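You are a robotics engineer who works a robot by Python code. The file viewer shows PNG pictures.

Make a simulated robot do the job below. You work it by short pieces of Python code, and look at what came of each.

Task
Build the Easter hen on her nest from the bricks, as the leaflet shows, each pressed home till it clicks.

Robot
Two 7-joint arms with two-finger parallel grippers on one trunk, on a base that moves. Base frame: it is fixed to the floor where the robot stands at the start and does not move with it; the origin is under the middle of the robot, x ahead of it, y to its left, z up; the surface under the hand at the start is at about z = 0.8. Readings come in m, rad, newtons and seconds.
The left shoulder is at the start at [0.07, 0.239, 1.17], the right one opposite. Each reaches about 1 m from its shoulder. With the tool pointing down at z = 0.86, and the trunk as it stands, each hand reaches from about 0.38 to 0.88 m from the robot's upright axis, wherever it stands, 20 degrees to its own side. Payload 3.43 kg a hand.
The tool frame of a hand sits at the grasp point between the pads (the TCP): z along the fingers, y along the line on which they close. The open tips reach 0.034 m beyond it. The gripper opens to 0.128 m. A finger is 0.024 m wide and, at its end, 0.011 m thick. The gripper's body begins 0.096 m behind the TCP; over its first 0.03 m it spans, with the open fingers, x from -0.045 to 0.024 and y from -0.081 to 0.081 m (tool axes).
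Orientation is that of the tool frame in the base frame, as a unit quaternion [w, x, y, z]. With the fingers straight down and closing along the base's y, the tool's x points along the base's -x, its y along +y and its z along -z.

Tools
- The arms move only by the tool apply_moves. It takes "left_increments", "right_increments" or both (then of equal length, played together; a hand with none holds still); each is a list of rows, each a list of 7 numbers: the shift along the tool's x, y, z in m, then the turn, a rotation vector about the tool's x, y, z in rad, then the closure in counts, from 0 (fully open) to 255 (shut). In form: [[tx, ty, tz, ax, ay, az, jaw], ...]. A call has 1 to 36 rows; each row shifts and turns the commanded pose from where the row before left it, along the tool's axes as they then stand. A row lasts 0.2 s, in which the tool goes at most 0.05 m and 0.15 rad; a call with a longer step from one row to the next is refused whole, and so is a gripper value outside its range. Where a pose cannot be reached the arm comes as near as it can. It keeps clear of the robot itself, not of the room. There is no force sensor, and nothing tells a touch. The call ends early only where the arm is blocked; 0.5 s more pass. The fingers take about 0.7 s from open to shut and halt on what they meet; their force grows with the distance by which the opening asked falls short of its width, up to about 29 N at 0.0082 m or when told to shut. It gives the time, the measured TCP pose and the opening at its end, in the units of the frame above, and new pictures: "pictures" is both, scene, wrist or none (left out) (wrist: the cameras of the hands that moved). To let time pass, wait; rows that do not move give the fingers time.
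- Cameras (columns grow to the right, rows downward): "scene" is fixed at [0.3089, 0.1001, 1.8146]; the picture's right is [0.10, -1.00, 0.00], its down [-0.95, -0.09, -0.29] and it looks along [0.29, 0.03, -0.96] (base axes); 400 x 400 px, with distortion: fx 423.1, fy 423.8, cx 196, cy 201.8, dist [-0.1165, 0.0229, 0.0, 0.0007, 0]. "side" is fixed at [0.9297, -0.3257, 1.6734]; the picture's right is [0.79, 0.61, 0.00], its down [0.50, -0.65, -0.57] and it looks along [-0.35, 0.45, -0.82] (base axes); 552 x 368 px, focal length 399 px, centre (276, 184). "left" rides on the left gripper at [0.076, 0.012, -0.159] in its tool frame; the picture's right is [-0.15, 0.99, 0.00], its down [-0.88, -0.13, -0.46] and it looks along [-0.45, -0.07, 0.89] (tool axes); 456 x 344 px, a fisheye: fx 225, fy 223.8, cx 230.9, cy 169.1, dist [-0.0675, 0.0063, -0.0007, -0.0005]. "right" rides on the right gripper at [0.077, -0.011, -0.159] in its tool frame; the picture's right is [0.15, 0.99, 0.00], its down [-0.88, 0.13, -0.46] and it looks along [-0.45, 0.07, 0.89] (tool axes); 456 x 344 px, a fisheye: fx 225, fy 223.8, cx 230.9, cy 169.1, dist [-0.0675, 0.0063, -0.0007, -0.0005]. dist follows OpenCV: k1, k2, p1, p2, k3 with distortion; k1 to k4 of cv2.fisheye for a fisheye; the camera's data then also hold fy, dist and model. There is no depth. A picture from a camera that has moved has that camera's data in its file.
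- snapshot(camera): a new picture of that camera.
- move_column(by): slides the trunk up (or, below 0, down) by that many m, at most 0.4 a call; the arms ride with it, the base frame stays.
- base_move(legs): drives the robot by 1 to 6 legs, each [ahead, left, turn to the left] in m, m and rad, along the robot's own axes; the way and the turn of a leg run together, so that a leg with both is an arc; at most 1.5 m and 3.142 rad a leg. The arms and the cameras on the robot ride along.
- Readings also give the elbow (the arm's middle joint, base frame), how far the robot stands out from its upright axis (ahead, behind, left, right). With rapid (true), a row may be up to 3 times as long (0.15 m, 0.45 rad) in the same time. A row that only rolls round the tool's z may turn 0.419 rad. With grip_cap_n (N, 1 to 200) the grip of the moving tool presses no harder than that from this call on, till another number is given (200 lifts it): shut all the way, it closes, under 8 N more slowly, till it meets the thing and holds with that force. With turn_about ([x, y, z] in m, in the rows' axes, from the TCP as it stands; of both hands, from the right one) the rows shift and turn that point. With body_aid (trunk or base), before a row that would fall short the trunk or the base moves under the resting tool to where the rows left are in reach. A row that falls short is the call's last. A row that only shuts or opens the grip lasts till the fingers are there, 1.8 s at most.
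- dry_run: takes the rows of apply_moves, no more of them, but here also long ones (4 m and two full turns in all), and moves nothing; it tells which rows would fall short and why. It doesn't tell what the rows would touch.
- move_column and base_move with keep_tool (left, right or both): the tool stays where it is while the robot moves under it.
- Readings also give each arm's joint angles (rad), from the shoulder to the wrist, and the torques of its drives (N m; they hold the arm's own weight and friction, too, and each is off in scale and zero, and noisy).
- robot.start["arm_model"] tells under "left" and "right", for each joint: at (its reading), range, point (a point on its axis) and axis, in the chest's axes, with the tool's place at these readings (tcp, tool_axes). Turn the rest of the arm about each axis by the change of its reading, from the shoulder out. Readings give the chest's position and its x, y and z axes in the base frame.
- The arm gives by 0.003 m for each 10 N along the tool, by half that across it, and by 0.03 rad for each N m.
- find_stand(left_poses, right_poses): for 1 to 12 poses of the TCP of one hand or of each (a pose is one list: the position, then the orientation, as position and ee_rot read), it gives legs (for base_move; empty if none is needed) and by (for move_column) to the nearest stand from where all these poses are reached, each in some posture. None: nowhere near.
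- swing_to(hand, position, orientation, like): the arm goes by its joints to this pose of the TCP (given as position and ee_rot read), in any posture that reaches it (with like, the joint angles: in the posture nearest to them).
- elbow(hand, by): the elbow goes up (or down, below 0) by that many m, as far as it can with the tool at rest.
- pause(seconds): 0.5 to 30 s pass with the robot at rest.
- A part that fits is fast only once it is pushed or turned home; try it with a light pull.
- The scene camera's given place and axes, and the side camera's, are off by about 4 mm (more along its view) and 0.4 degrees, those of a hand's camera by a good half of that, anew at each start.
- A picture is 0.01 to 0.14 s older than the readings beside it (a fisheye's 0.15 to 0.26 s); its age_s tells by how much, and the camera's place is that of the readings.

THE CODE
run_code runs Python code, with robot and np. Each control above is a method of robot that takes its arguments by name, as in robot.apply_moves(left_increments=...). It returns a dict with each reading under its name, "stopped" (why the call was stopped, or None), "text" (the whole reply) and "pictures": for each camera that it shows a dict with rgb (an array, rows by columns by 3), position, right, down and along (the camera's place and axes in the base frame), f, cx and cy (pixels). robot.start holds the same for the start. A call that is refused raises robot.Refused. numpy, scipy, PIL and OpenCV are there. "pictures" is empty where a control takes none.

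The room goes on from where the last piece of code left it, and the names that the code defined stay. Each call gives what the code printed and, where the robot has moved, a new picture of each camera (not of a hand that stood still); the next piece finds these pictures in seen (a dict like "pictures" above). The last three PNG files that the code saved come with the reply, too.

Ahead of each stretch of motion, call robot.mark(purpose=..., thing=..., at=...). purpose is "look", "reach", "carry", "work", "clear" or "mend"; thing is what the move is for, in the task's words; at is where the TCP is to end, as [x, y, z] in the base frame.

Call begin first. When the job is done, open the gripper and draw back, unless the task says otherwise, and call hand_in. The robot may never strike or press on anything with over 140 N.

Request:
begin()

```text
The code runs in /workdir/runs/start0.
t: 0.0
left_position: [0.4961, 0.3667, 1.1035]
left_ee_rot: [0.0, -0.001, 1.0, 0.0]
left_width: 0.1279
left_joint angles: [-0.433, 2.295, 0.489, 2.009, 2.15, -1.264, 0.681]
left_joint torques: [16.67, 11.5, 7.74, -3.92, -0.02, 0.14, -0.4]
left_elbow: [0.219, 0.5503, 1.4259]
right_position: [0.5098, -0.1176, 1.131]
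right_ee_rot: [-0.001, 0.0, 1.0, 0.0]
right_width: 0.1281
right_joint angles: [1.918, 0.56, -1.459, 1.936, -1.187, 1.735, -1.717]
right_joint torques: [23.09, -0.56, 8.68, -1.35, 0.2, 0.36, -0.03]
right_elbow: [0.4269, -0.4409, 1.3046]
trunk travel left (down, up): [-0.65, 0.29]
robot x, y, heading: [0.0017, 0.0001, -0.0]
stands out: [0.554, 0.299, 0.64, 0.509]
chest position: [0.0045, 0.0005, 1.1694]
chest axes: [[1.0, 0.0, -0.0036], [0.0, 1.0, -0.0008], [0.0036, 0.0008, 1.0]]
at 0 s; pictures: scene, right, left, side
```

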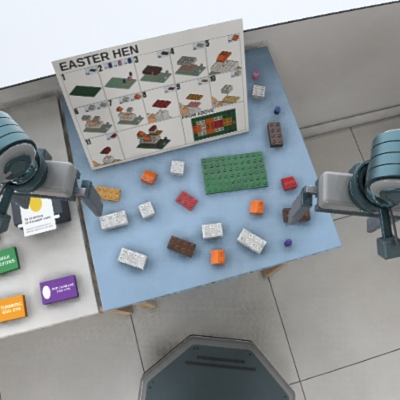

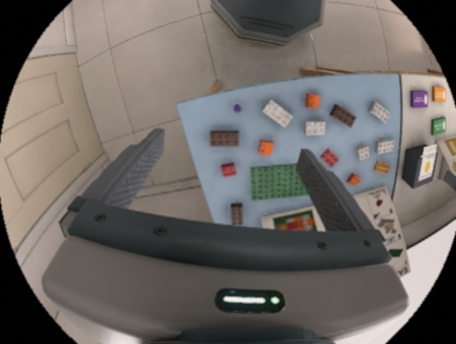

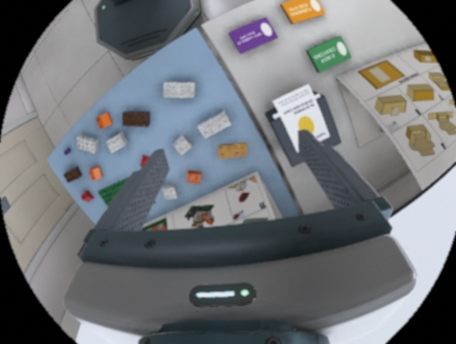

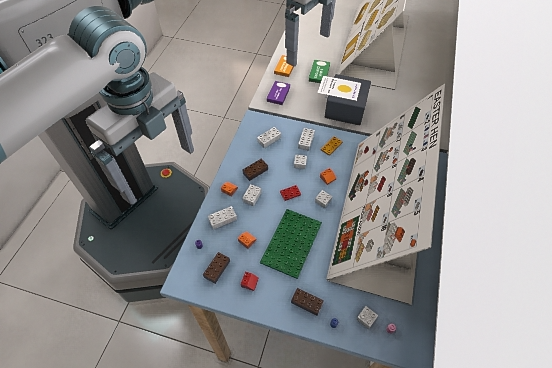

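```python
import cv2, os
from PIL import Image
print(robot.start.keys())
P=robot.start['pictures']
for k,v in P.items():
    print(k,{a:(b if a!='rgb' else b.shape) for a,b in v.items()})
def save(img,name,box=None,s=3):
    if box is not None:
        x0,y0,x1,y1=box; img=img[y0:y1,x0:x1]
    Image.fromarray(cv2.resize(img,None,fx=s,fy=s,interpolation=cv2.INTER_CUBIC)).save(name)
save(P['scene']['rgb'],'a.png',(40,10,270,180),5)
save(P['scene']['rgb'],'b.png',(60,40,350,320),4)
save(P['side']['rgb'],'c.png',(150,70,460,368),4)
print(robot.start['arm_model'])
```

```text
dict_keys(['stopped', 'text', 't', 'left_position', 'left_ee_rot', 'left_width', 'left_joint angles', 'left_joint torques', 'left_elbow', 'right_position', 'right_ee_rot', 'right_width', 'right_joint angles', 'right_joint torques', 'right_elbow', 'trunk travel left (down, up)', 'robot x, y, heading', 'stands out', 'chest position', 'chest axes', 'pictures', 'arm_model'])
scene {'position': array([0.3089, 0.1001, 1.8146]), 'right': array([ 0.097 , -0.9953,  0.    ]), 'down': array([-0.9527, -0.0929, -0.2894]), 'along': array([ 0.288 ,  0.0281, -0.9572]), 'f': 423.1, 'cx': 196.0, 'cy': 201.8, 'fy': 423.8, 'dist': array([-0.1165,  0.0229,  0.    ,  0.0007,  0.    ]), 'model': 'radial', 'age_s': 0.06, 'rgb': (400, 400, 3)}
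right {'position': array([ 0.4334, -0.1273,  1.2913]), 'right': array([-1.481e-01,  9.890e-01,  1.000e-04]), 'down': array([0.881 , 0.132 , 0.4542]), 'along': array([ 0.4492,  0.0674, -0.8909]), 'f': 225.0, 'cx': 230.9, 'cy': 169.1, 'fy': 223.8, 'dist': array([-0.0675,  0.0063, -0.0007, -0.0005]), 'model': 'fisheye', 'age_s': 0.185, 'rgb': (344, 456, 3)}
left {'position': array([0.4186, 0.378 , 1.2629]), 'right': array([ 1.441e-01,  9.896e-01, -9.000e-04]), 'down': array([ 0.8817, -0.1279,  0.4541]), 'along': array([ 0.4492, -0.0662, -0.8909]), 'f': 225.0, 'cx': 230.9, 'cy': 169.1, 'fy': 223.8, 'dist': array([-0.0675,  0.0063, -0.0007, -0.0005]), 'model': 'fisheye', 'age_s': 0.256, 'rgb': (344, 456, 3)}
side {'position': array([ 0.9297, -0.3257,  1.6734]), 'right': array([0.7938, 0.6082, 0.    ]), 'down': array([ 0.4998, -0.6524, -0.5697]), 'along': array([-0.3465,  0.4523, -0.8218]), 'f': 399.1, 'cx': 276.0, 'cy': 184.0, 'age_s': 0.095, 'rgb': (368, 552, 3)}
{'left': {'at': [-0.43214, 2.29511, 0.48887, 2.008, 2.14972, -1.26292, 0.68068], 'range': [[-1.15192, 2.96706], [-0.40143, 2.56563], [-2.56563, 2.56563], [0.03491, 2.51327], [-2.86234, 2.86234], [-2.00713, 2.00713], [-3.00197, 3.00197]], 'point': [[0.0658, 0.1624, 0.0007], [0.0658, 0.2385, 0.0008], [0.1012, 0.3347, 0.0783], [0.2147, 0.5491, 0.2577], [0.3161, 0.5024, 0.2427], [0.4862, 0.3653, 0.1745], [0.4866, 0.3654, 0.1195]], 'axis': [[0.0, -1.0, -0.0008], [0.9095, 0.0003, -0.4156], [-0.2754, -0.7485, -0.6032], [0.1523, 0.5856, -0.7962], [-0.7433, 0.5988, 0.2982], [-0.6286, -0.7777, -0.005], [-0.0071, -0.0008, 1.0]], 'slides': [False, False, False, False, False, False, False], 'tcp': [0.4879, 0.3655, -0.0615], 'tool_axes': [[-1.0, -0.001, -0.0071], [-0.001, 1.0, 0.0008], [0.0071, 0.0008, -1.0]]}, 'right': {'at': [1.91864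, 0.56095, -1.45822, 1.93574, -1.18717, 1.73503, -1.71758], 'range': [[-1.15192, 2.96706], [-0.40143, 2.56563], [-2.56563, 2.56563], [0.03491, 2.51327], [-2.86234, 2.86234], [-2.00713, 2.00713], [-3.00197, 3.00197]], 'point': [[0.0658, -0.1642, 0.0005], [0.0658, -0.2403, 0.0004], [0.168, -0.3087, 0.0378], [0.4213, -0.4409, 0.1345], [0.4664, -0.3422, 0.1646], [0.4993, -0.1189, 0.2024], [0.4996, -0.1188, 0.1474]], 'axis': [[0.0, -1.0, -0.0008], [0.3443, 0.0007, -0.9389], [0.795, -0.5322, 0.2911], [-0.3982, -0.0958, 0.9123], [0.1438, 0.9757, 0.1652], [-0.9891, 0.1468, -0.0061], [0.0063, 0.0008, -1.0]], 'slides': [False, False, False, False, False, False, False], 'tcp': [0.5007, -0.1187, -0.0336], 'tool_axes': [[-1.0, 0.0006, -0.0063], [0.0006, 1.0, 0.0008], [0.0063, 0.0008, -1.0]]}}
at 0 s; pictures: a.png, b.png, c.png
```

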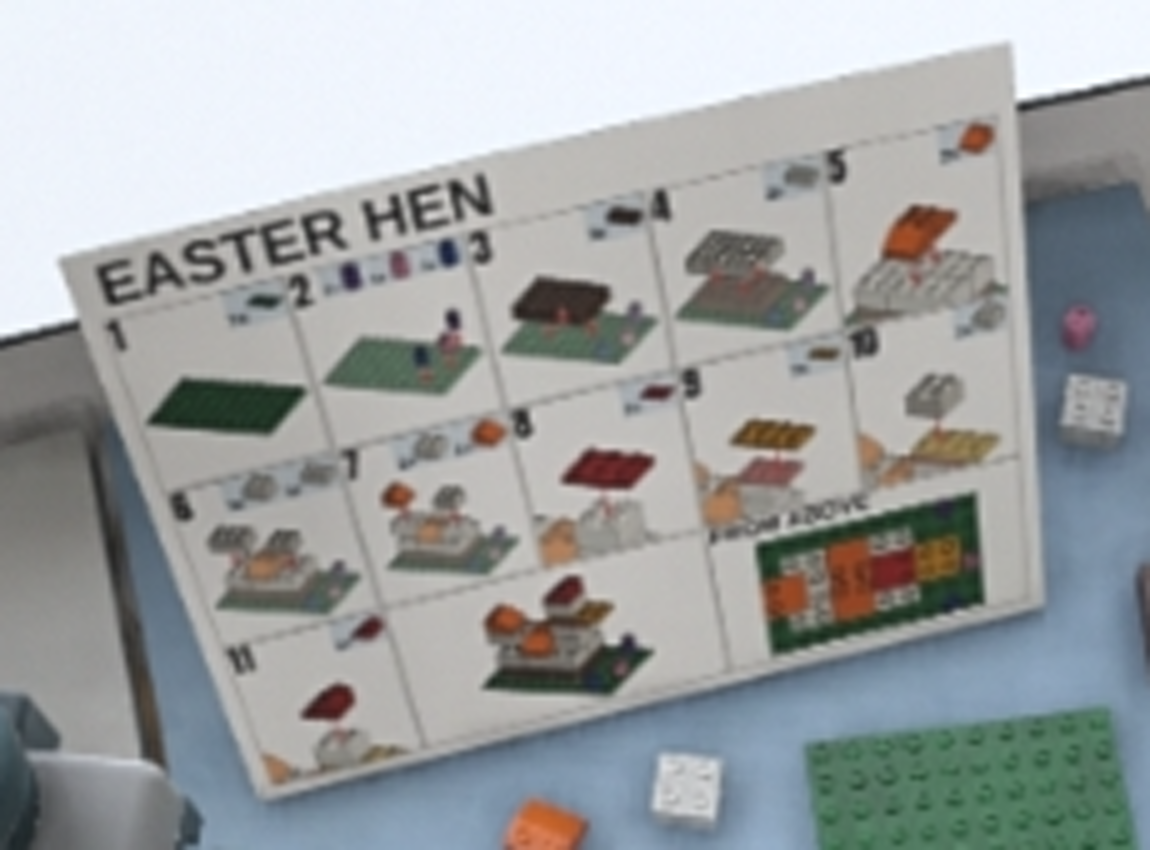

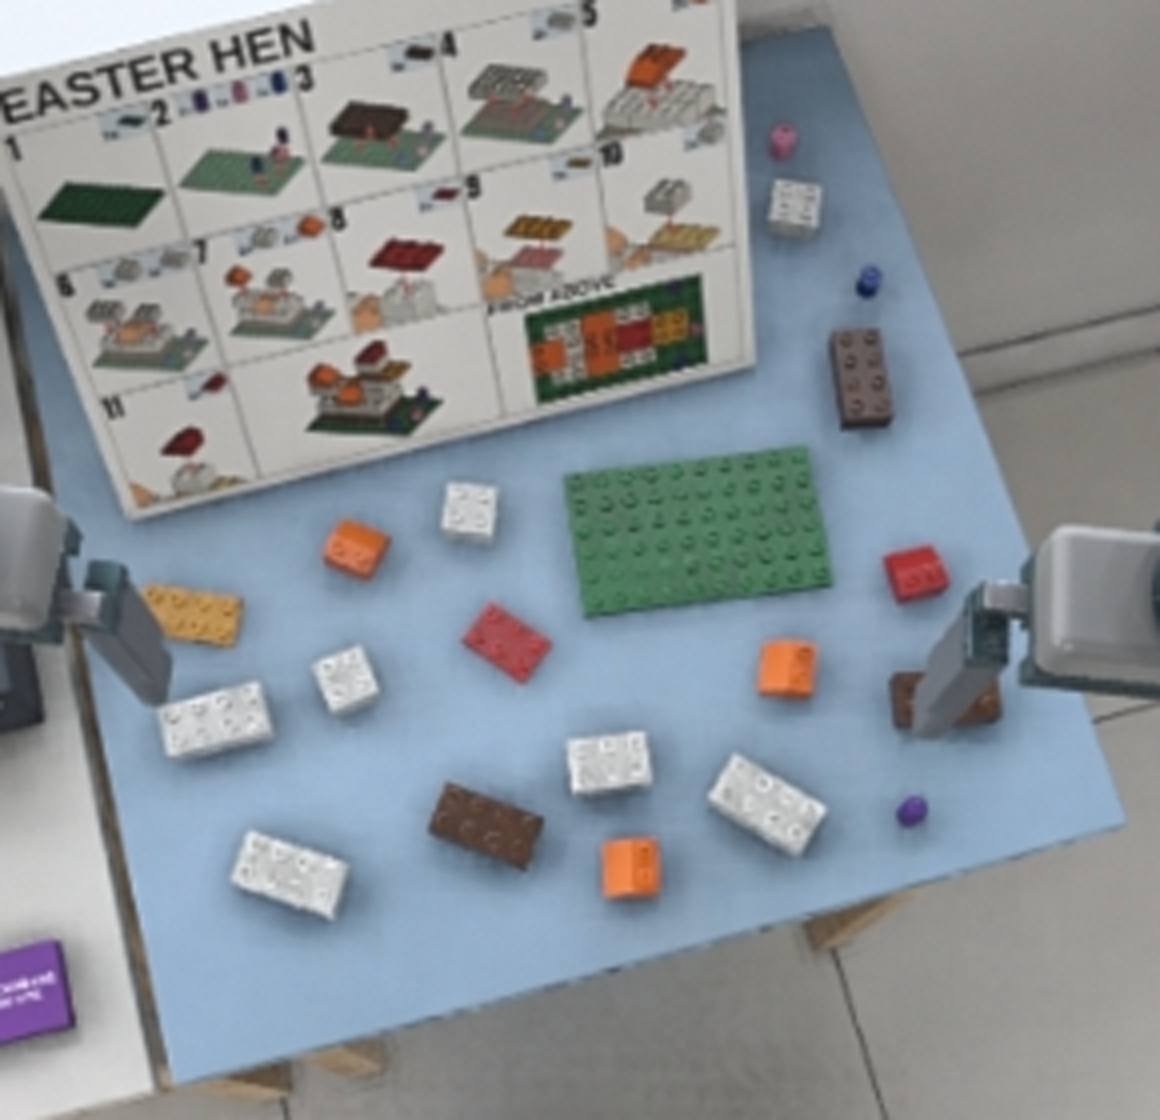

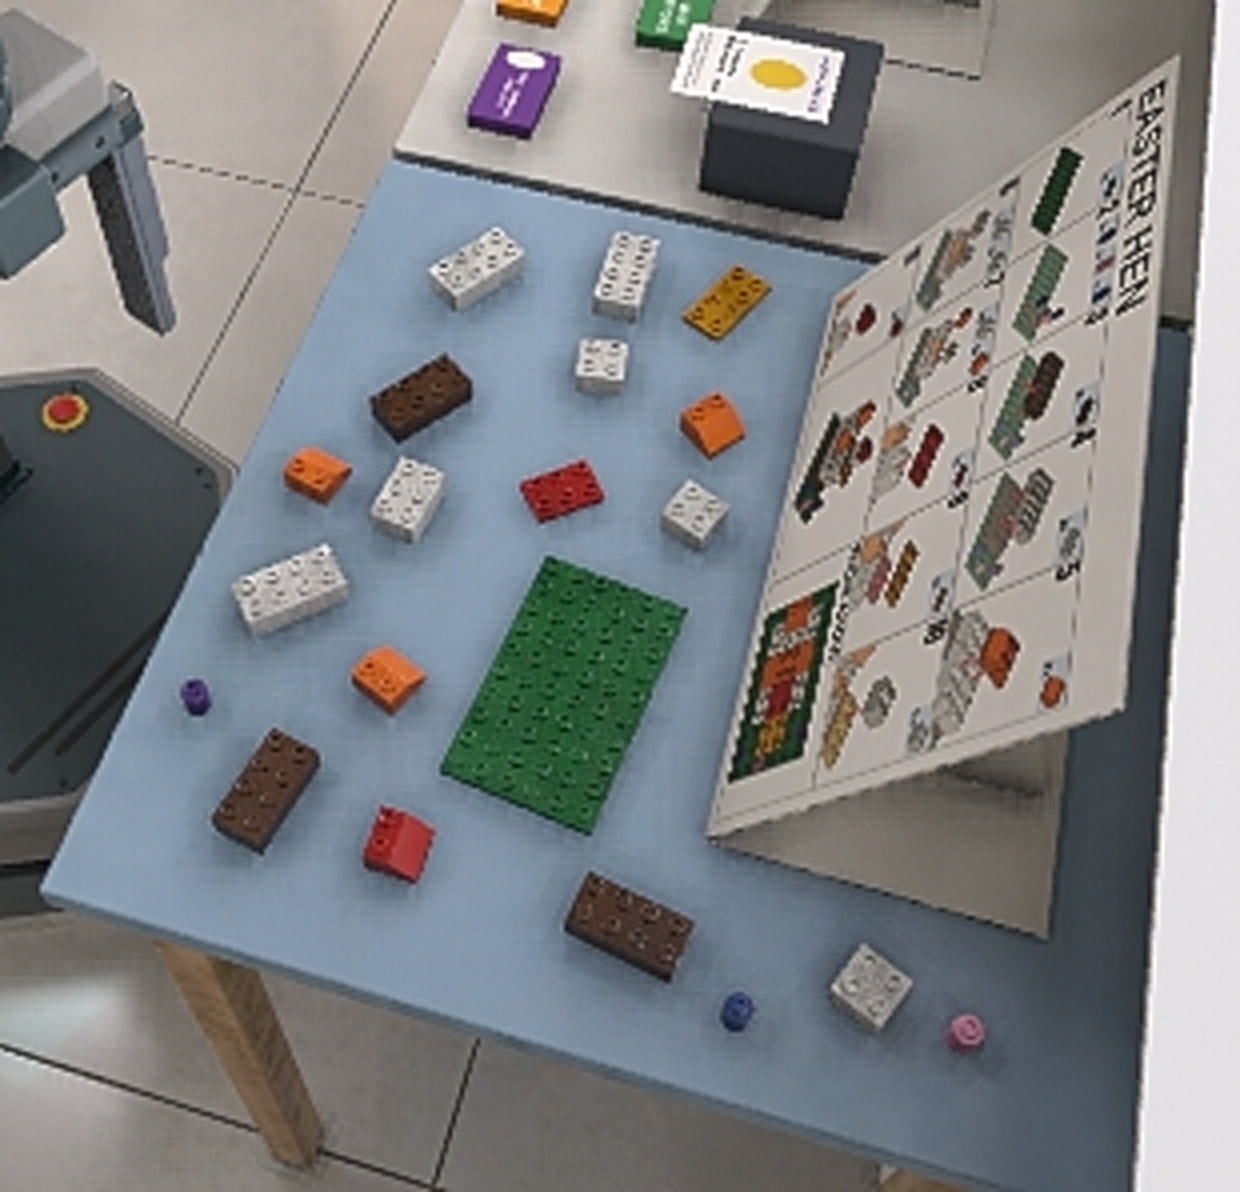

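```python
def avg(cam,n=8):
    ims=[]
    for i in range(n):
        r=robot.snapshot(camera=cam); p=r['pictures'][cam]; ims.append(p['rgb'].astype(np.float32))
    p=dict(p); p['f32']=np.mean(ims,0); p['rgb']=np.clip(p['f32']+.5,0,255).astype(np.uint8); p['sd']=np.std(ims,0).mean()
    return p
S0=avg('scene',12); D0=avg('side',12)
print(S0['sd'],D0['sd'])
def Rcam(p): return np.array([p['right'],p['down'],p['along']])
def proj(p,X):
    X=np.atleast_2d(np.array(X,float)); Y=(X-p['position'])@Rcam(p).T
    fx=p['f']; fy=p.get('fy',fx); m=p.get('model')
    if m=='fisheye':
        r=np.hypot(Y[:,0],Y[:,1]); th=np.arctan2(r,Y[:,2]); k=p['dist']
        td=th*(1+k[0]*th**2+k[1]*th**4+k[2]*th**6+k[3]*th**8); s=td/np.maximum(r,1e-12)
        x=Y[:,0]*s;y=Y[:,1]*s
    else:
        x=Y[:,0]/Y[:,2];y=Y[:,1]/Y[:,2]
        if m=='radial':
            k1,k2,p1,p2,k3=p['dist']; r2=x*x+y*y; c=1+k1*r2+k2*r2**2+k3*r2**3
            x,y=x*c+2*p1*x*y+p2*(r2+2*x*x), y*c+p1*(r2+2*y*y)+2*p2*x*y
    return np.c_[fx*x+p['cx'],fy*y+p['cy']]
def ray(p,uv):
    uv=np.atleast_2d(np.array(uv,float)); fx=p['f']; fy=p.get('fy',fx); m=p.get('model')
    x=(uv[:,0]-p['cx'])/fx; y=(uv[:,1]-p['cy'])/fy
    if m=='fisheye':
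        td=np.hypot(x,y); th=td.copy(); k=p['dist']
        for _ in range(30): th=td/(1+k[0]*th**2+k[1]*th**4+k[2]*th**6+k[3]*th**8)
        s=np.sin(th)/np.maximum(td,1e-12); d=np.c_[x*s,y*s,np.cos(th)]
    else:
        if m=='radial':
            k1,k2,p1,p2,k3=p['dist']; x0,y0=x.copy(),y.copy()
            for _ in range(30):
                r2=x*x+y*y; c=1+k1*r2+k2*r2**2+k3*r2**3
                x,y=(x0-2*p1*x*y-p2*(r2+2*x*x))/c,(y0-p1*(r2+2*y*y)-2*p2*x*y)/c
        d=np.c_[x,y,np.ones_like(x)]
    d=d@Rcam(p); return d/np.linalg.norm(d,axis=1,keepdims=True)
def onz(p,uv,z):
    d=ray(p,uv); t=(z-p['position'][2])/d[:,2]; return p['position']+d*t[:,None]
def tri(obs):
    A=np.zeros((3,3));b=np.zeros(3)
    for p,uv in obs:
        d=ray(p,uv)[0]; M=np.eye(3)-np.outer(d,d); A+=M; b+=M@p['position']
    X=np.linalg.solve(A,b)
    return X,[np.round(proj(p,X)[0]-uv,2) for p,uv in obs]
def fromcrop(uv,box,s): return (np.array(uv,float)+.5)/s-.5+np.array(box[:2])
sb=lambda uv: fromcrop(uv,(60,40),4); sc=lambda uv: fromcrop(uv,(150,70),4); sa=lambda uv: fromcrop(uv,(40,10),5)
for n,a,b in [('plate FL',sb((566,474)),sc((687,607))),('plate FR',sb((806,446)),sc((591,830))),('plate NR',sb((832,584)),sc((441,768))),('plate NL',sb((586,615)),sc((549,556))),
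   ('leaf BL',sb((132,519)),sc((835,298))),('leaf BR',sb((755,367)),sc((708,836))),('leaf TL',sa((60,258)),sc((1178,56))),('leaf TR',sa((1011,43)),sc((1124,708))),('table NR',sb((1125,821)),sc((42,890)))]:
    print(n,tri([(S0,a),(D0,b)]))
save(S0['rgb'],'a.png',(40,10,270,180),5)
```

```text
0.72779256 0.71630144
plate FL (array([0.72521301, 0.12661157, 0.8159395 ]), [array([0.37, 0.4 ]), array([ 0.55, -0.24])])
plate FR (array([ 0.76141564, -0.02507637,  0.81305573]), [array([0.28, 0.28]), array([ 0.44, -0.18])])
plate NR (array([ 0.67002077, -0.04651328,  0.81070905]), [array([0.32, 0.29]), array([ 0.45, -0.18])])
plate NL (array([0.63441424, 0.10596972, 0.81167094]), [array([0.21, 0.22]), array([ 0.29, -0.13])])
leaf BL (array([0.66905302, 0.39890041, 0.81368803]), [array([0.45, 0.52]), array([ 0.6 , -0.31])])
leaf BR (array([0.81518264, 0.01163212, 0.81229973]), [array([0.01, 0.03]), array([ 0.05, -0.05])])
leaf TL (array([0.80822488, 0.45254404, 1.0707276 ]), [array([0.66, 0.93]), array([ 1.01, -0.64])])
leaf TR (array([0.95628432, 0.06290762, 1.06982088]), [array([0.19, 0.28]), array([ 0.45, -0.21])])
table NR (array([ 0.53706874, -0.23632524,  0.80350836]), [array([0.51, 0.35]), array([ 0.66, -0.2 ])])
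at 0 s; pictures: a.png
```

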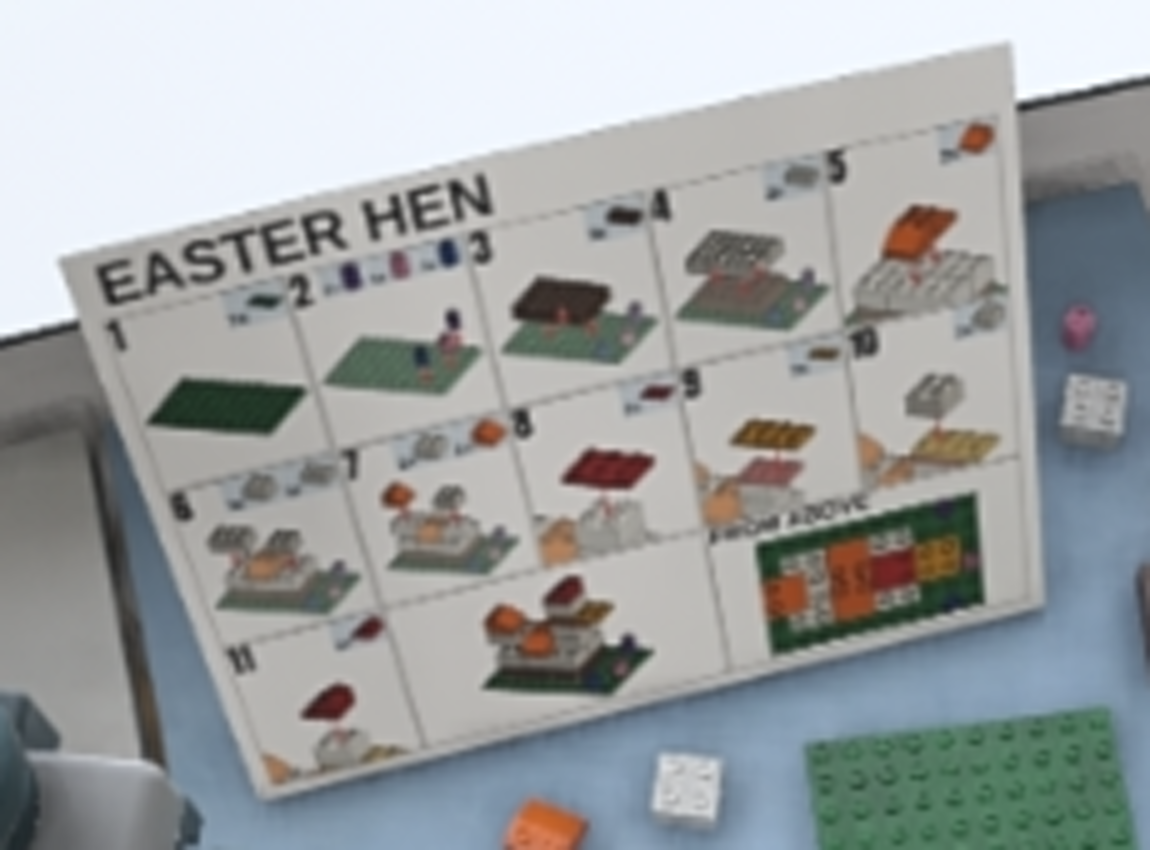

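```python
LBL=np.array([0.66905302, 0.39890041, 0.81368803]);LBR=np.array([0.81518264, 0.01163212, 0.81229973]);LTL=np.array([0.80822488, 0.45254404, 1.0707276 ]);LTR=np.array([0.95628432, 0.06290762, 1.06982088])
def rect_leaf(p,u0=0,u1=1,v0=0,v1=1,W=1400,key='rgb',interp=cv2.INTER_LANCZOS4):
    H=int(W*(v1-v0)*0.297/((u1-u0)*0.416))
    u,v=np.meshgrid(np.linspace(u0,u1,W),np.linspace(v0,v1,H)); u=u[...,None];v=v[...,None]
    X=(LTL*(1-u)+LTR*u)*(1-v)+(LBL*(1-u)+LBR*u)*v
    q=proj(p,X.reshape(-1,3)).reshape(H,W,2).astype(np.float32)
    return cv2.remap(p[key],q[...,0],q[...,1],interp)
Image.fromarray(rect_leaf(S0)).save('a.png');Image.fromarray(rect_leaf(D0)).save('b.png')
```

```text
at 0 s; pictures: a.png, b.png
```

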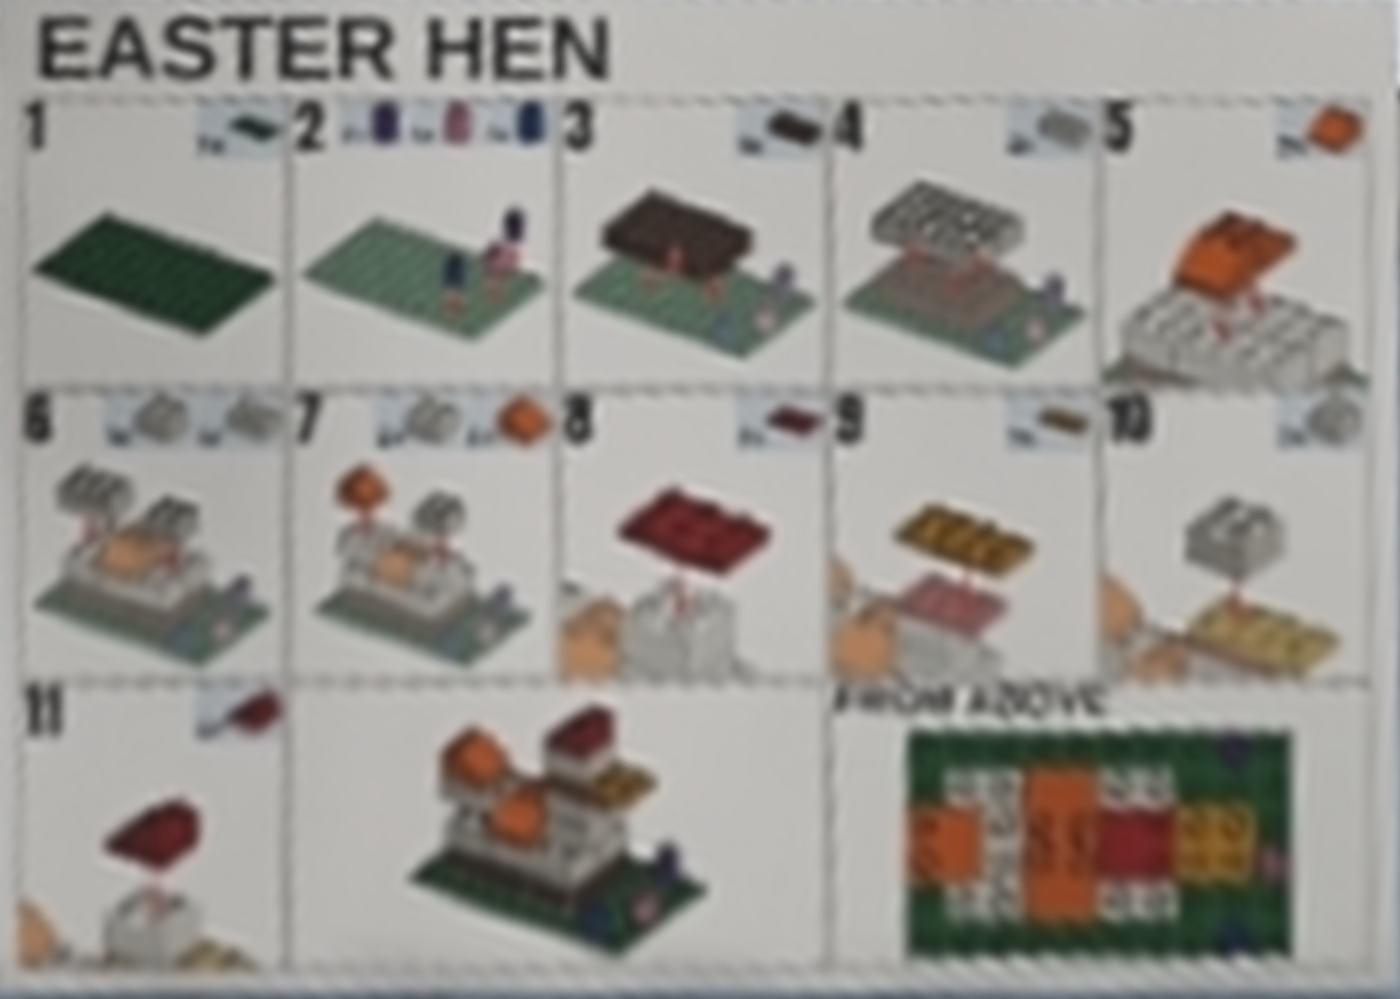

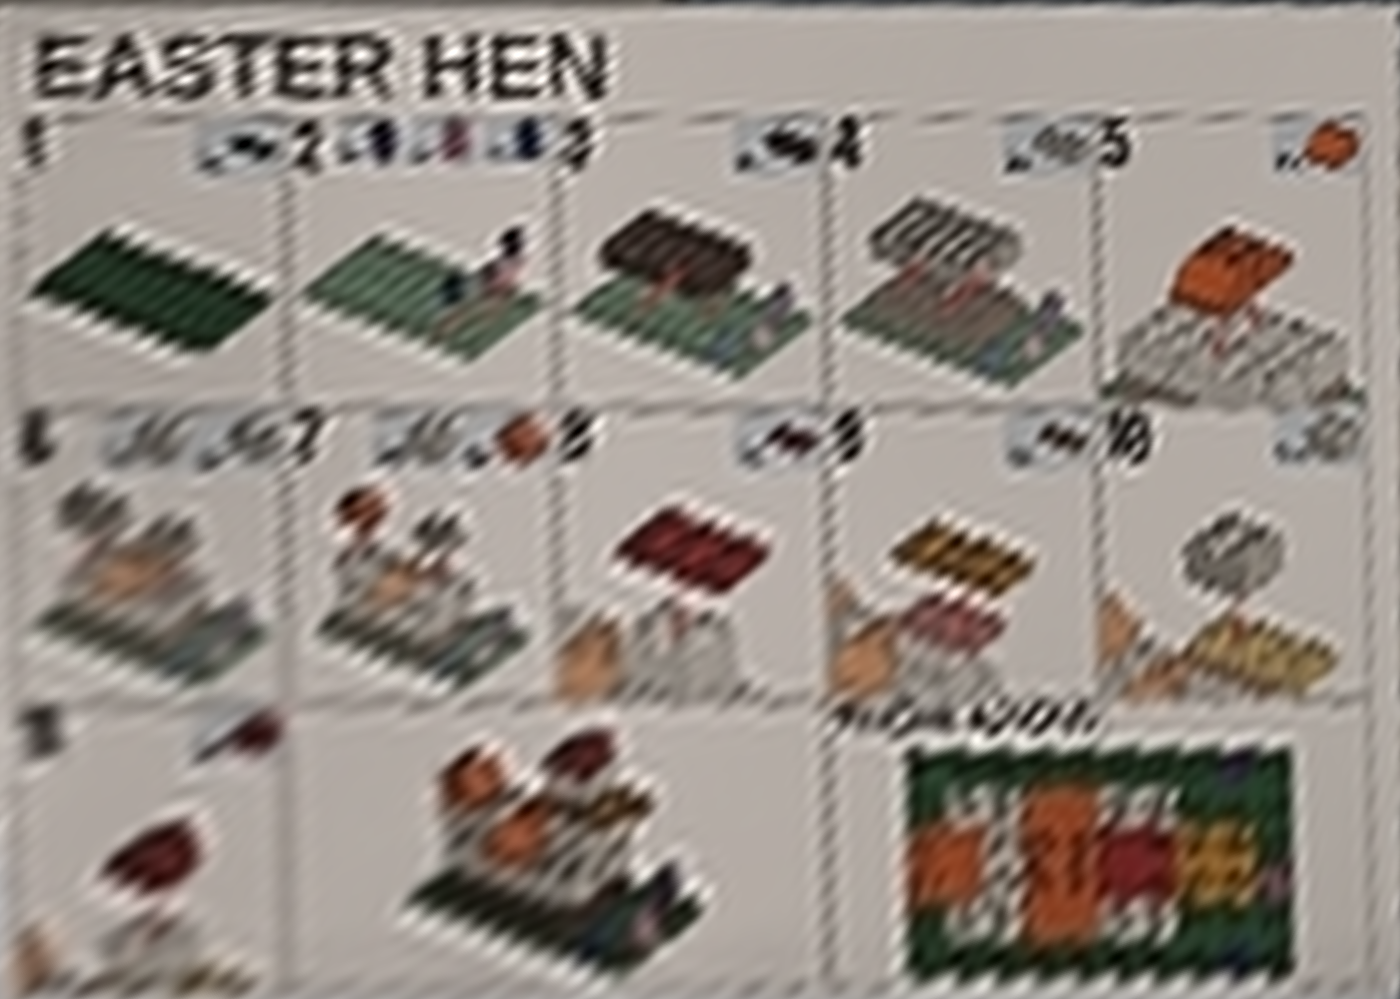

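```python
def topdown(p,z,xr=(0.42,0.98),yr=(-0.22,0.42),res=0.0005,key='rgb',grid=0.05):
    xs=np.arange(xr[1],xr[0],-res); ys=np.arange(yr[1],yr[0],-res)
    Y,X=np.meshgrid(ys,xs); q=proj(p,np.c_[X.ravel(),Y.ravel(),np.full(X.size,z)]).reshape(*X.shape,2).astype(np.float32)
    im=cv2.remap(p[key],q[...,0],q[...,1],cv2.INTER_CUBIC)
    if grid:
        for x in np.arange(np.ceil(xr[0]/grid)*grid,xr[1],grid):
            r=int(round((xr[1]-x)/res)); cv2.line(im,(0,r),(12,r),(255,255,0),1); cv2.putText(im,'%.2f'%x,(14,r+4),0,0.4,(255,255,0),1)
        for y in np.arange(np.ceil(yr[0]/grid)*grid,yr[1],grid):
            c=int(round((yr[1]-y)/res)); cv2.line(im,(c,0),(c,12),(255,255,0),1); cv2.putText(im,'%.2f'%y,(c-15,24),0,0.4,(255,255,0),1)
    return im
Image.fromarray(topdown(S0,0.826)).save('a.png');Image.fromarray(topdown(D0,0.826)).save('b.png')
R0=avg('right',8); L0=avg('left',8)
Image.fromarray(topdown(R0,0.826)).save('c.png')
print(R0['sd'],R0['position'],robot.start['pictures']['right']['position'])
```

```text
4.1593313 [ 0.4334 -0.1273  1.2913] [ 0.4334 -0.1273  1.2913]
at 0 s; pictures: a.png, b.png, c.png
```

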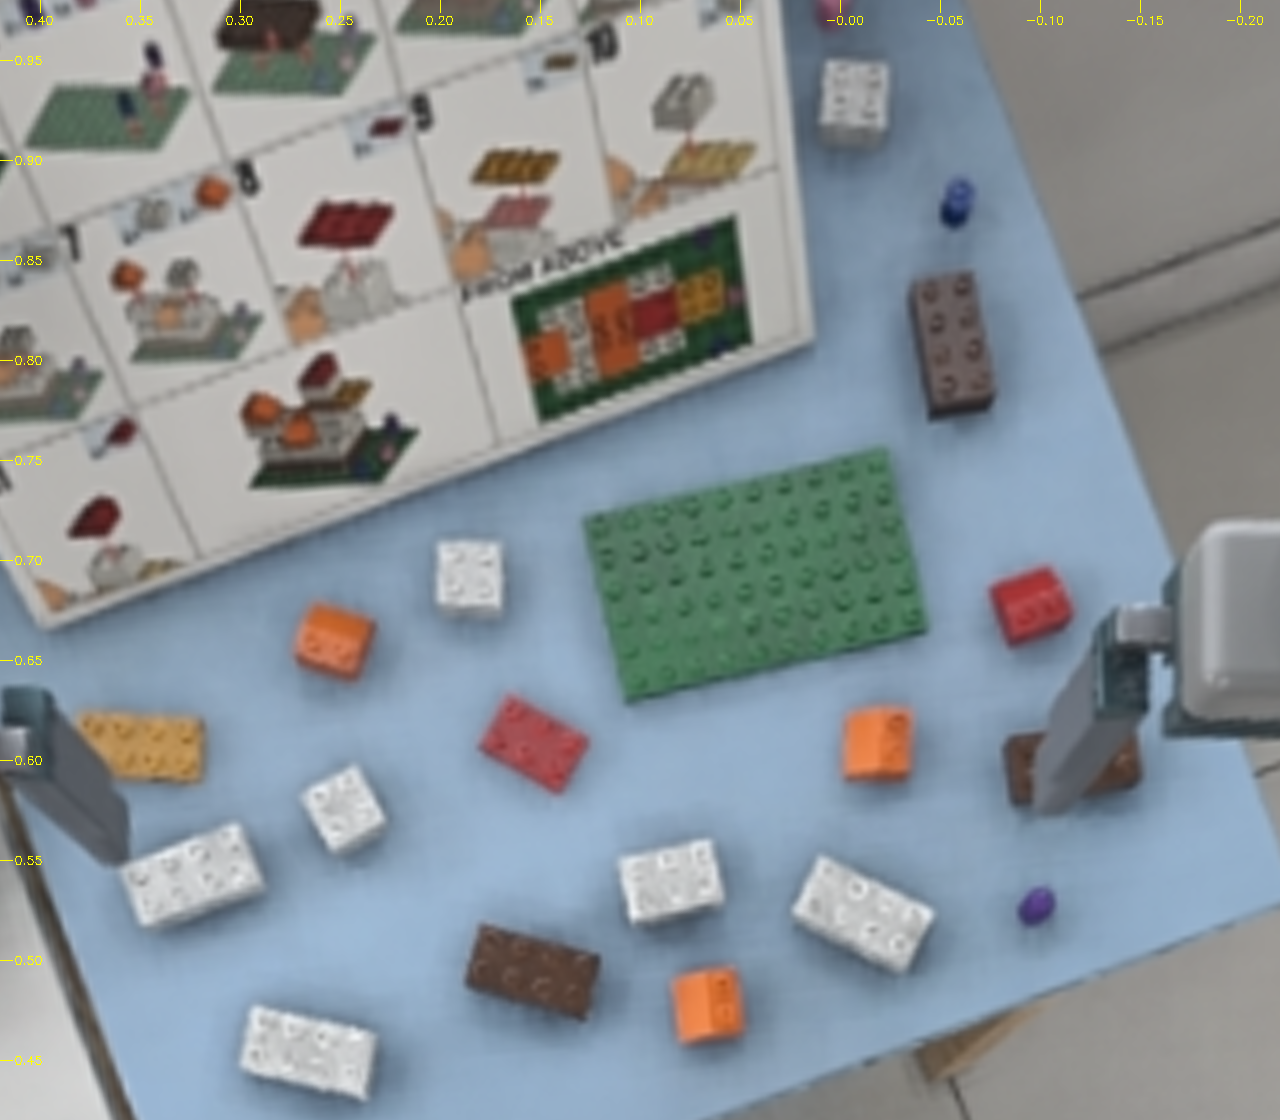

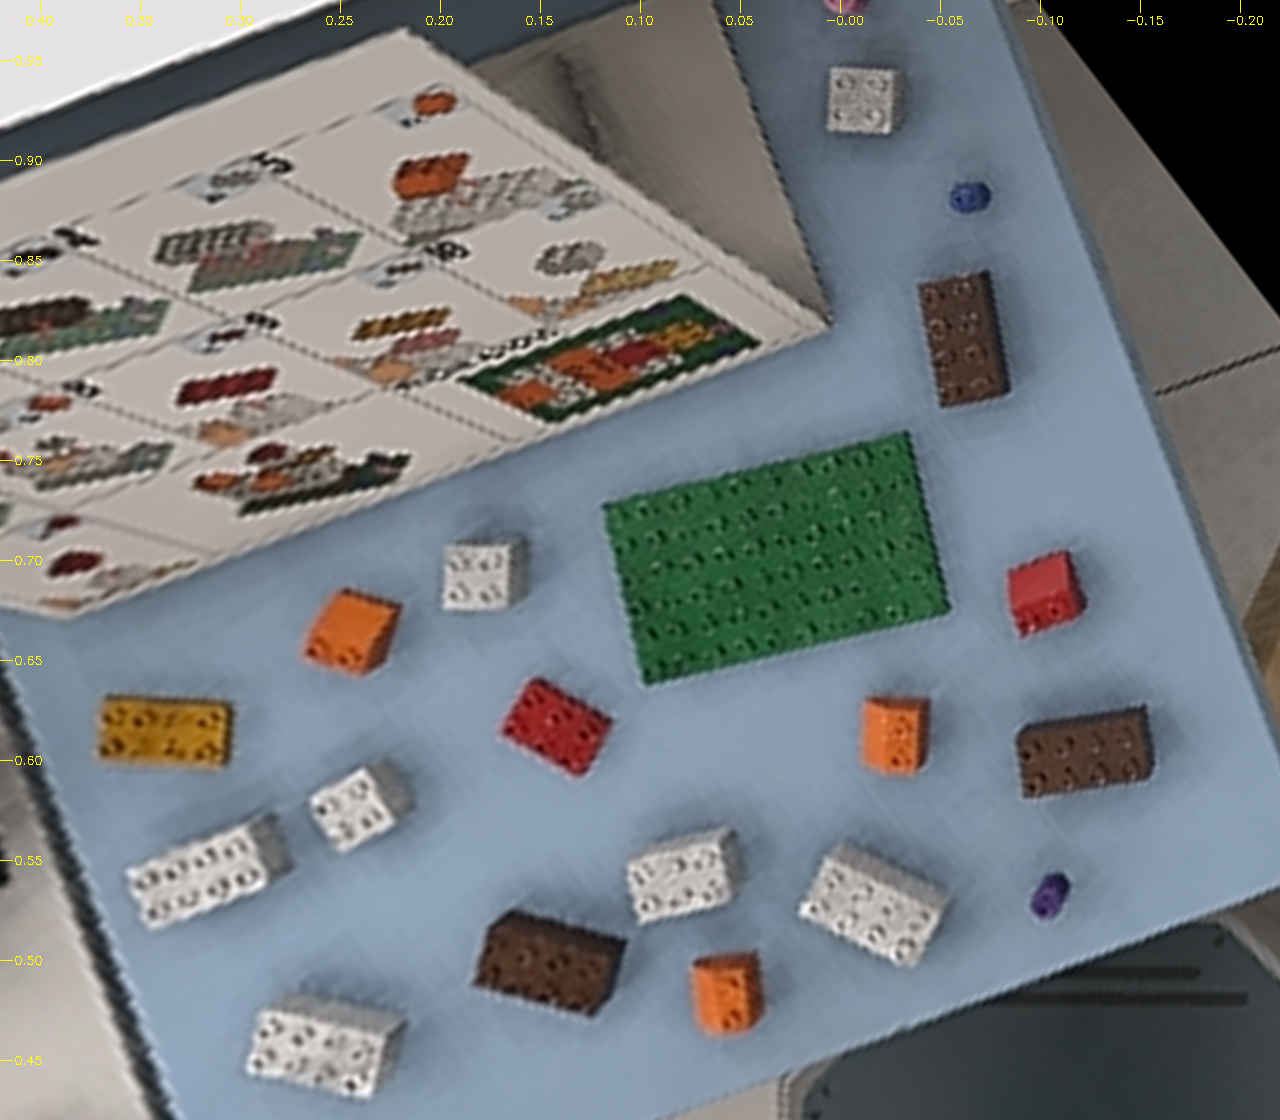

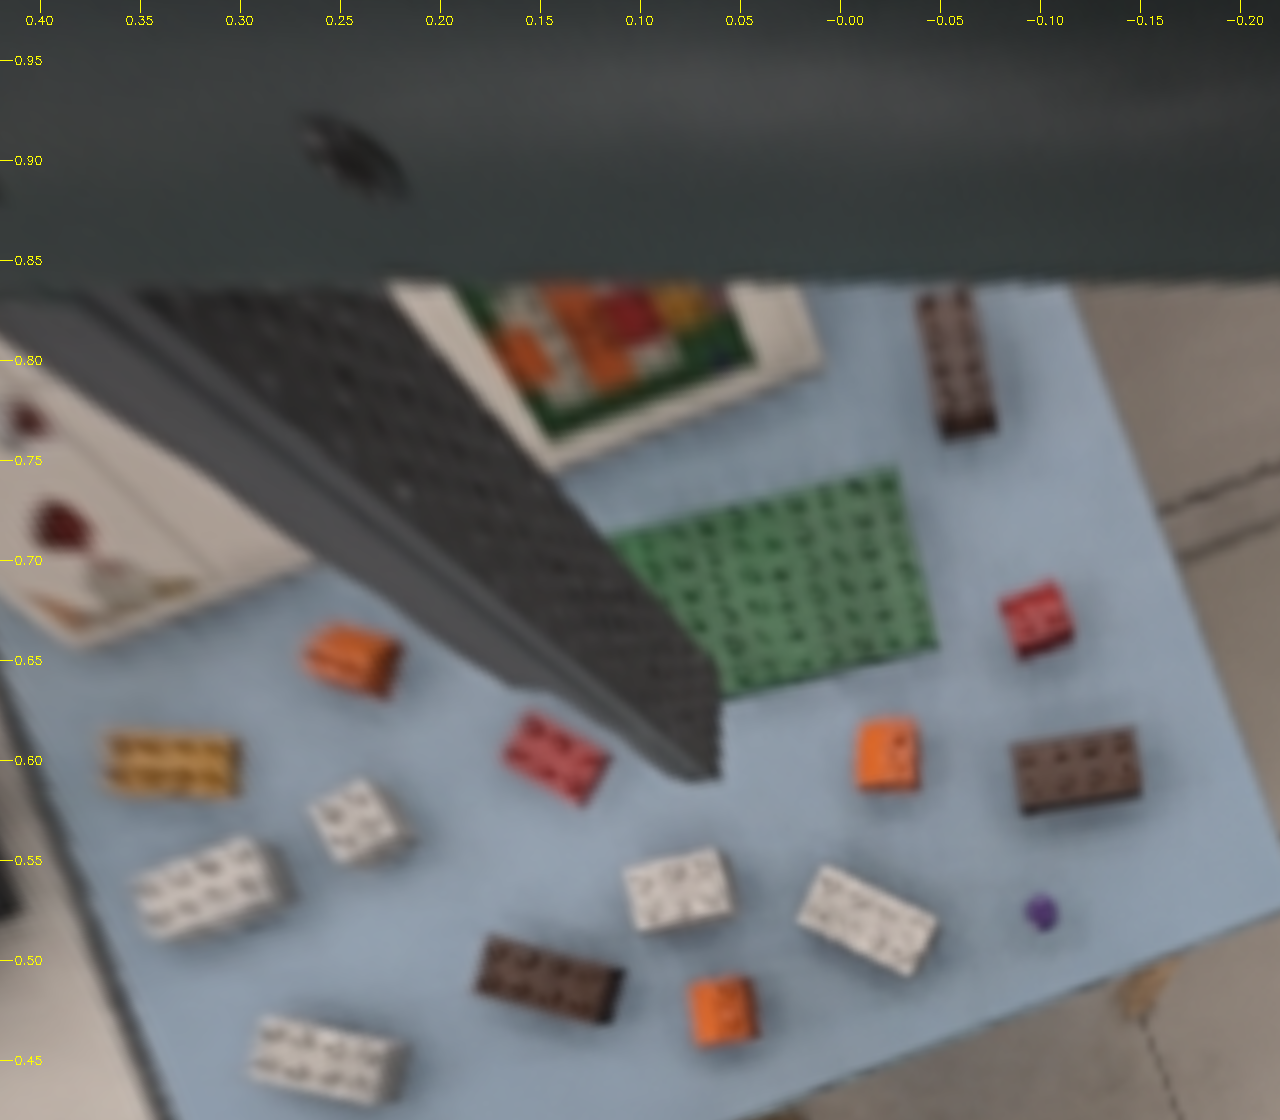

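```python
save(S0['rgb'],'a.png',(60,250,340,400),4)
save(D0['rgb'],'b.png',(40,100,300,368),4)
save(R0['rgb'],'c.png',(150,0,456,150),4)
print('pink',tri([(S0,sb((783,139))),(D0,sc((966,1030)))]))
print('blue',tri([(S0,sb((869,280))),(D0,sc((737,1011)))]))
print('purple',tri([(S0,sb((912,811))),(D0,sc((196,696)))]))
print('far right corner',onz(S0,sb((830,27)),0.806))
print('wall/table in side',onz(D0,[sc((1188,330)),sc((1135,1185))],0.806))
print('near left',onz(S0,sb((170,1088)),0.806))
```

```text
pink (array([0.98192641, 0.00186605, 0.82417642]), [array([0.46, 0.53]), array([ 0.89, -0.35])])
blue (array([ 0.8820349 , -0.06098954,  0.81970992]), [array([0.46, 0.46]), array([ 0.79, -0.31])])
purple (array([ 0.52837334, -0.10105882,  0.81706489]), [array([0.38, 0.31]), array([ 0.49, -0.16])])
far right corner [[ 1.0937661  -0.02769461  0.806     ]]
wall/table in side [[ 0.87713     0.52843263  0.806     ]
 [ 1.08553099 -0.00901632  0.806     ]]
near left [[0.3243138  0.32238835 0.806     ]]
at 0 s; pictures: a.png, b.png, c.png
```

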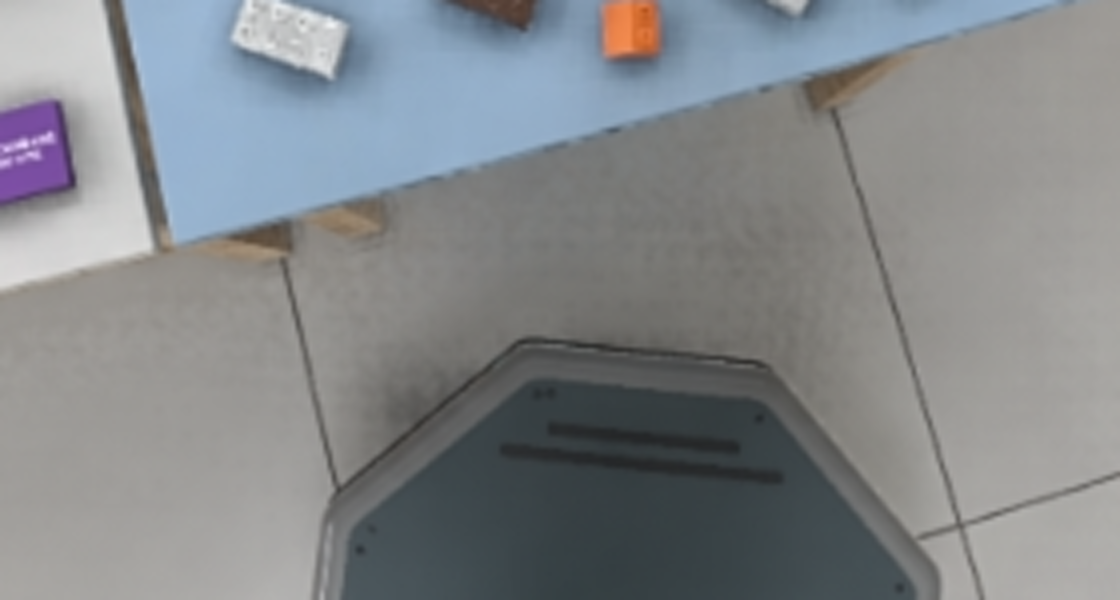

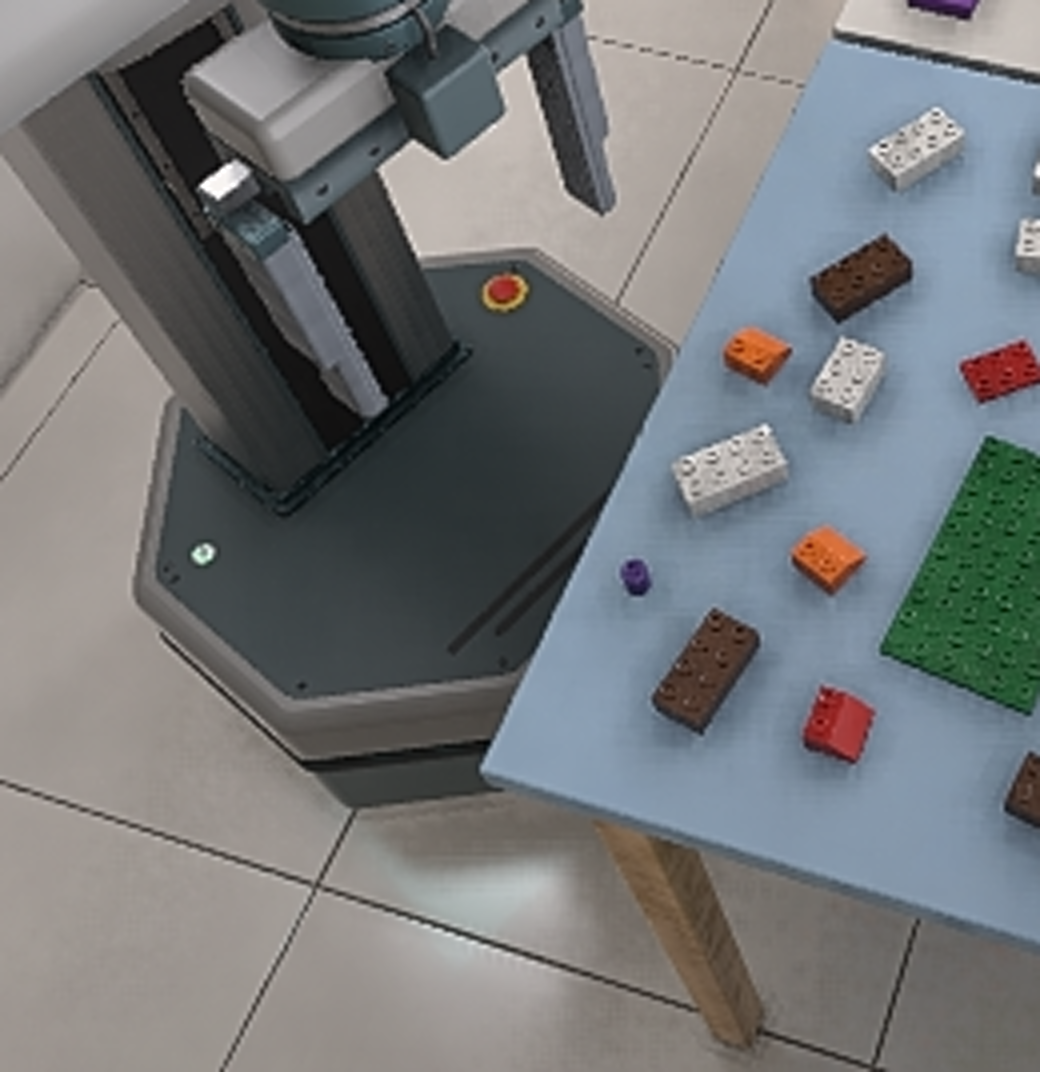

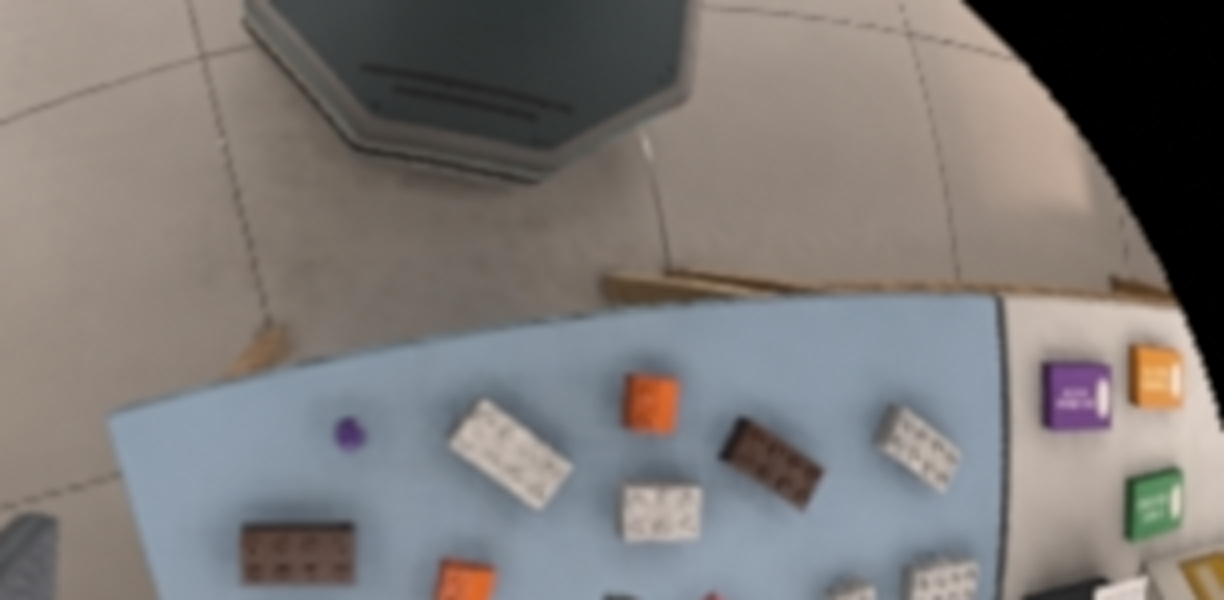

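```python
f1=lambda uv: fromcrop(uv,(60,250),4); f2=lambda uv: fromcrop(uv,(40,100),4); f3=lambda uv: fromcrop(uv,(150,0),4)
print('base FR',tri([(S0,f1((765,365))),(R0,f3((356,150)))]))
print('base FL',tri([(S0,f1((524,338))),(R0,f3((537,182)))]))
print('base R',tri([(S0,f1((938,578))),(R0,f3((243,22)))]))
print('leg R',onz(S0,[f1((815,112)),f1((805,85))],0),onz(D0,f2((742,1048)),0))
print('leg L',onz(S0,[f1((382,232)),f1((382,200)),f1((288,258))],0))
from scipy.spatial.transform import Rotation as Ro
from scipy.optimize import least_squares
AM=robot.start['arm_model']
def fk(h,q,allp=False):
    m=AM[h]; R=np.eye(3); t=np.zeros(3); pts=[];axs=[]
    for i in range(7):
        p=R@np.array(m['point'][i])+t; a=R@np.array(m['axis'][i]); a/=np.linalg.norm(a); pts.append(p); axs.append(a)
        Ri=Ro.from_rotvec(a*(q[i]-m['at'][i])).as_matrix(); R=Ri@R; t=Ri@(t-p)+p
    P=R@np.array(m['tcp'])+t; RR=R@np.array(m['tool_axes']).T
    return (P,RR,np.array(pts),np.array(axs)) if allp else (P,RR)
def Rdown(yaw): # yaw: default orientation turned about base z
    return Ro.from_euler('z',yaw,degrees=True).as_matrix()@np.diag([-1.,1,-1])
def q2R(q): return Ro.from_quat([q[1],q[2],q[3],q[0]]).as_matrix()
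def R2q(R):
    x,y,z,w=Ro.from_matrix(R).as_quat(); return [w,x,y,z]
def ik(h,P,R,q0,chest,it=80,marg=0.05):
    cp,cR=chest; Pt=cR.T@(np.array(P)-cp); Rt=cR.T@R; q=np.array(q0,float); rg=np.array(AM[h]['range'])
    for k in range(it):
        p,r,pts,axs=fk(h,q,True); e=np.r_[Pt-p,0.3*Ro.from_matrix(Rt@r.T).as_rotvec()]
        if np.linalg.norm(e)<2e-4: break
        J=np.r_[np.cross(axs,p-pts).T,0.3*axs.T]
        dq=J.T@np.linalg.solve(J@J.T+1e-4*np.eye(6),e); dq*=min(1,0.3/np.abs(dq).max())
        q=np.clip(q+dq,rg[:,0]+marg,rg[:,1]-marg)
    return q,np.linalg.norm(e)
for h in ['left','right']:
    p,r,pts,axs=fk(h,AM[h]['at'],True)
    for q4 in [0.035,0.3,0.6,2.5]:
        q=np.array(AM[h]['at']);q[3]=q4; p,r,pts,axs=fk(h,q,True); print(h,q4,np.linalg.norm(pts[5]-pts[1]))
print(robot.find_stand(right_poses=[[0.98,0,0.842]+R2q(Rdown(20)),[0.98,0,0.92]+R2q(Rdown(20)),[0.53,-0.1,0.842]+R2q(Rdown(13)),[0.7,0.04,0.95]+R2q(Rdown(13))]))
```

```text
base FR (array([ 0.28124634, -0.11068431,  0.16723815]), [array([0.42, 0.59]), array([0.27, 0.42])])
base FL (array([0.28181718, 0.1150786 , 0.18034765]), [array([0.7 , 1.48]), array([0.45, 1.06])])
base R (array([ 0.10506242, -0.28382753,  0.14270511]), [array([-0.88, -0.63]), array([-0.6 , -0.39])])
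leg R [[ 0.54617907 -0.16618607  0.        ]
 [ 0.57404579 -0.15379577  0.        ]] [[ 0.57918534 -0.19434552  0.        ]]
leg L [[0.37691087 0.27931526 0.        ]
 [0.40984739 0.28326992 0.        ]
 [0.33997264 0.37438313 0.        ]]
left 0.035 0.7661680008280488
left 0.3 0.7664151730087344
left 0.6 0.7507229563069481
left 2.5 0.31539257742093907
right 0.035 0.7660596371412756
right 0.3 0.7663216644873558
right 0.6 0.7506483178873864
right 2.5 0.3154568060347673
{'stopped': None, 'text': 'legs: [[0.15, 0.0, 0.0], [0.0, 0.0, 1.047]]\nby: 0.2', 'legs': [[0.15, 0.0, 0.0], [0.0, 0.0, 1.047]], 'by': 0.2, 'pictures': {}}
at 0 s; pictures: scene, side
```

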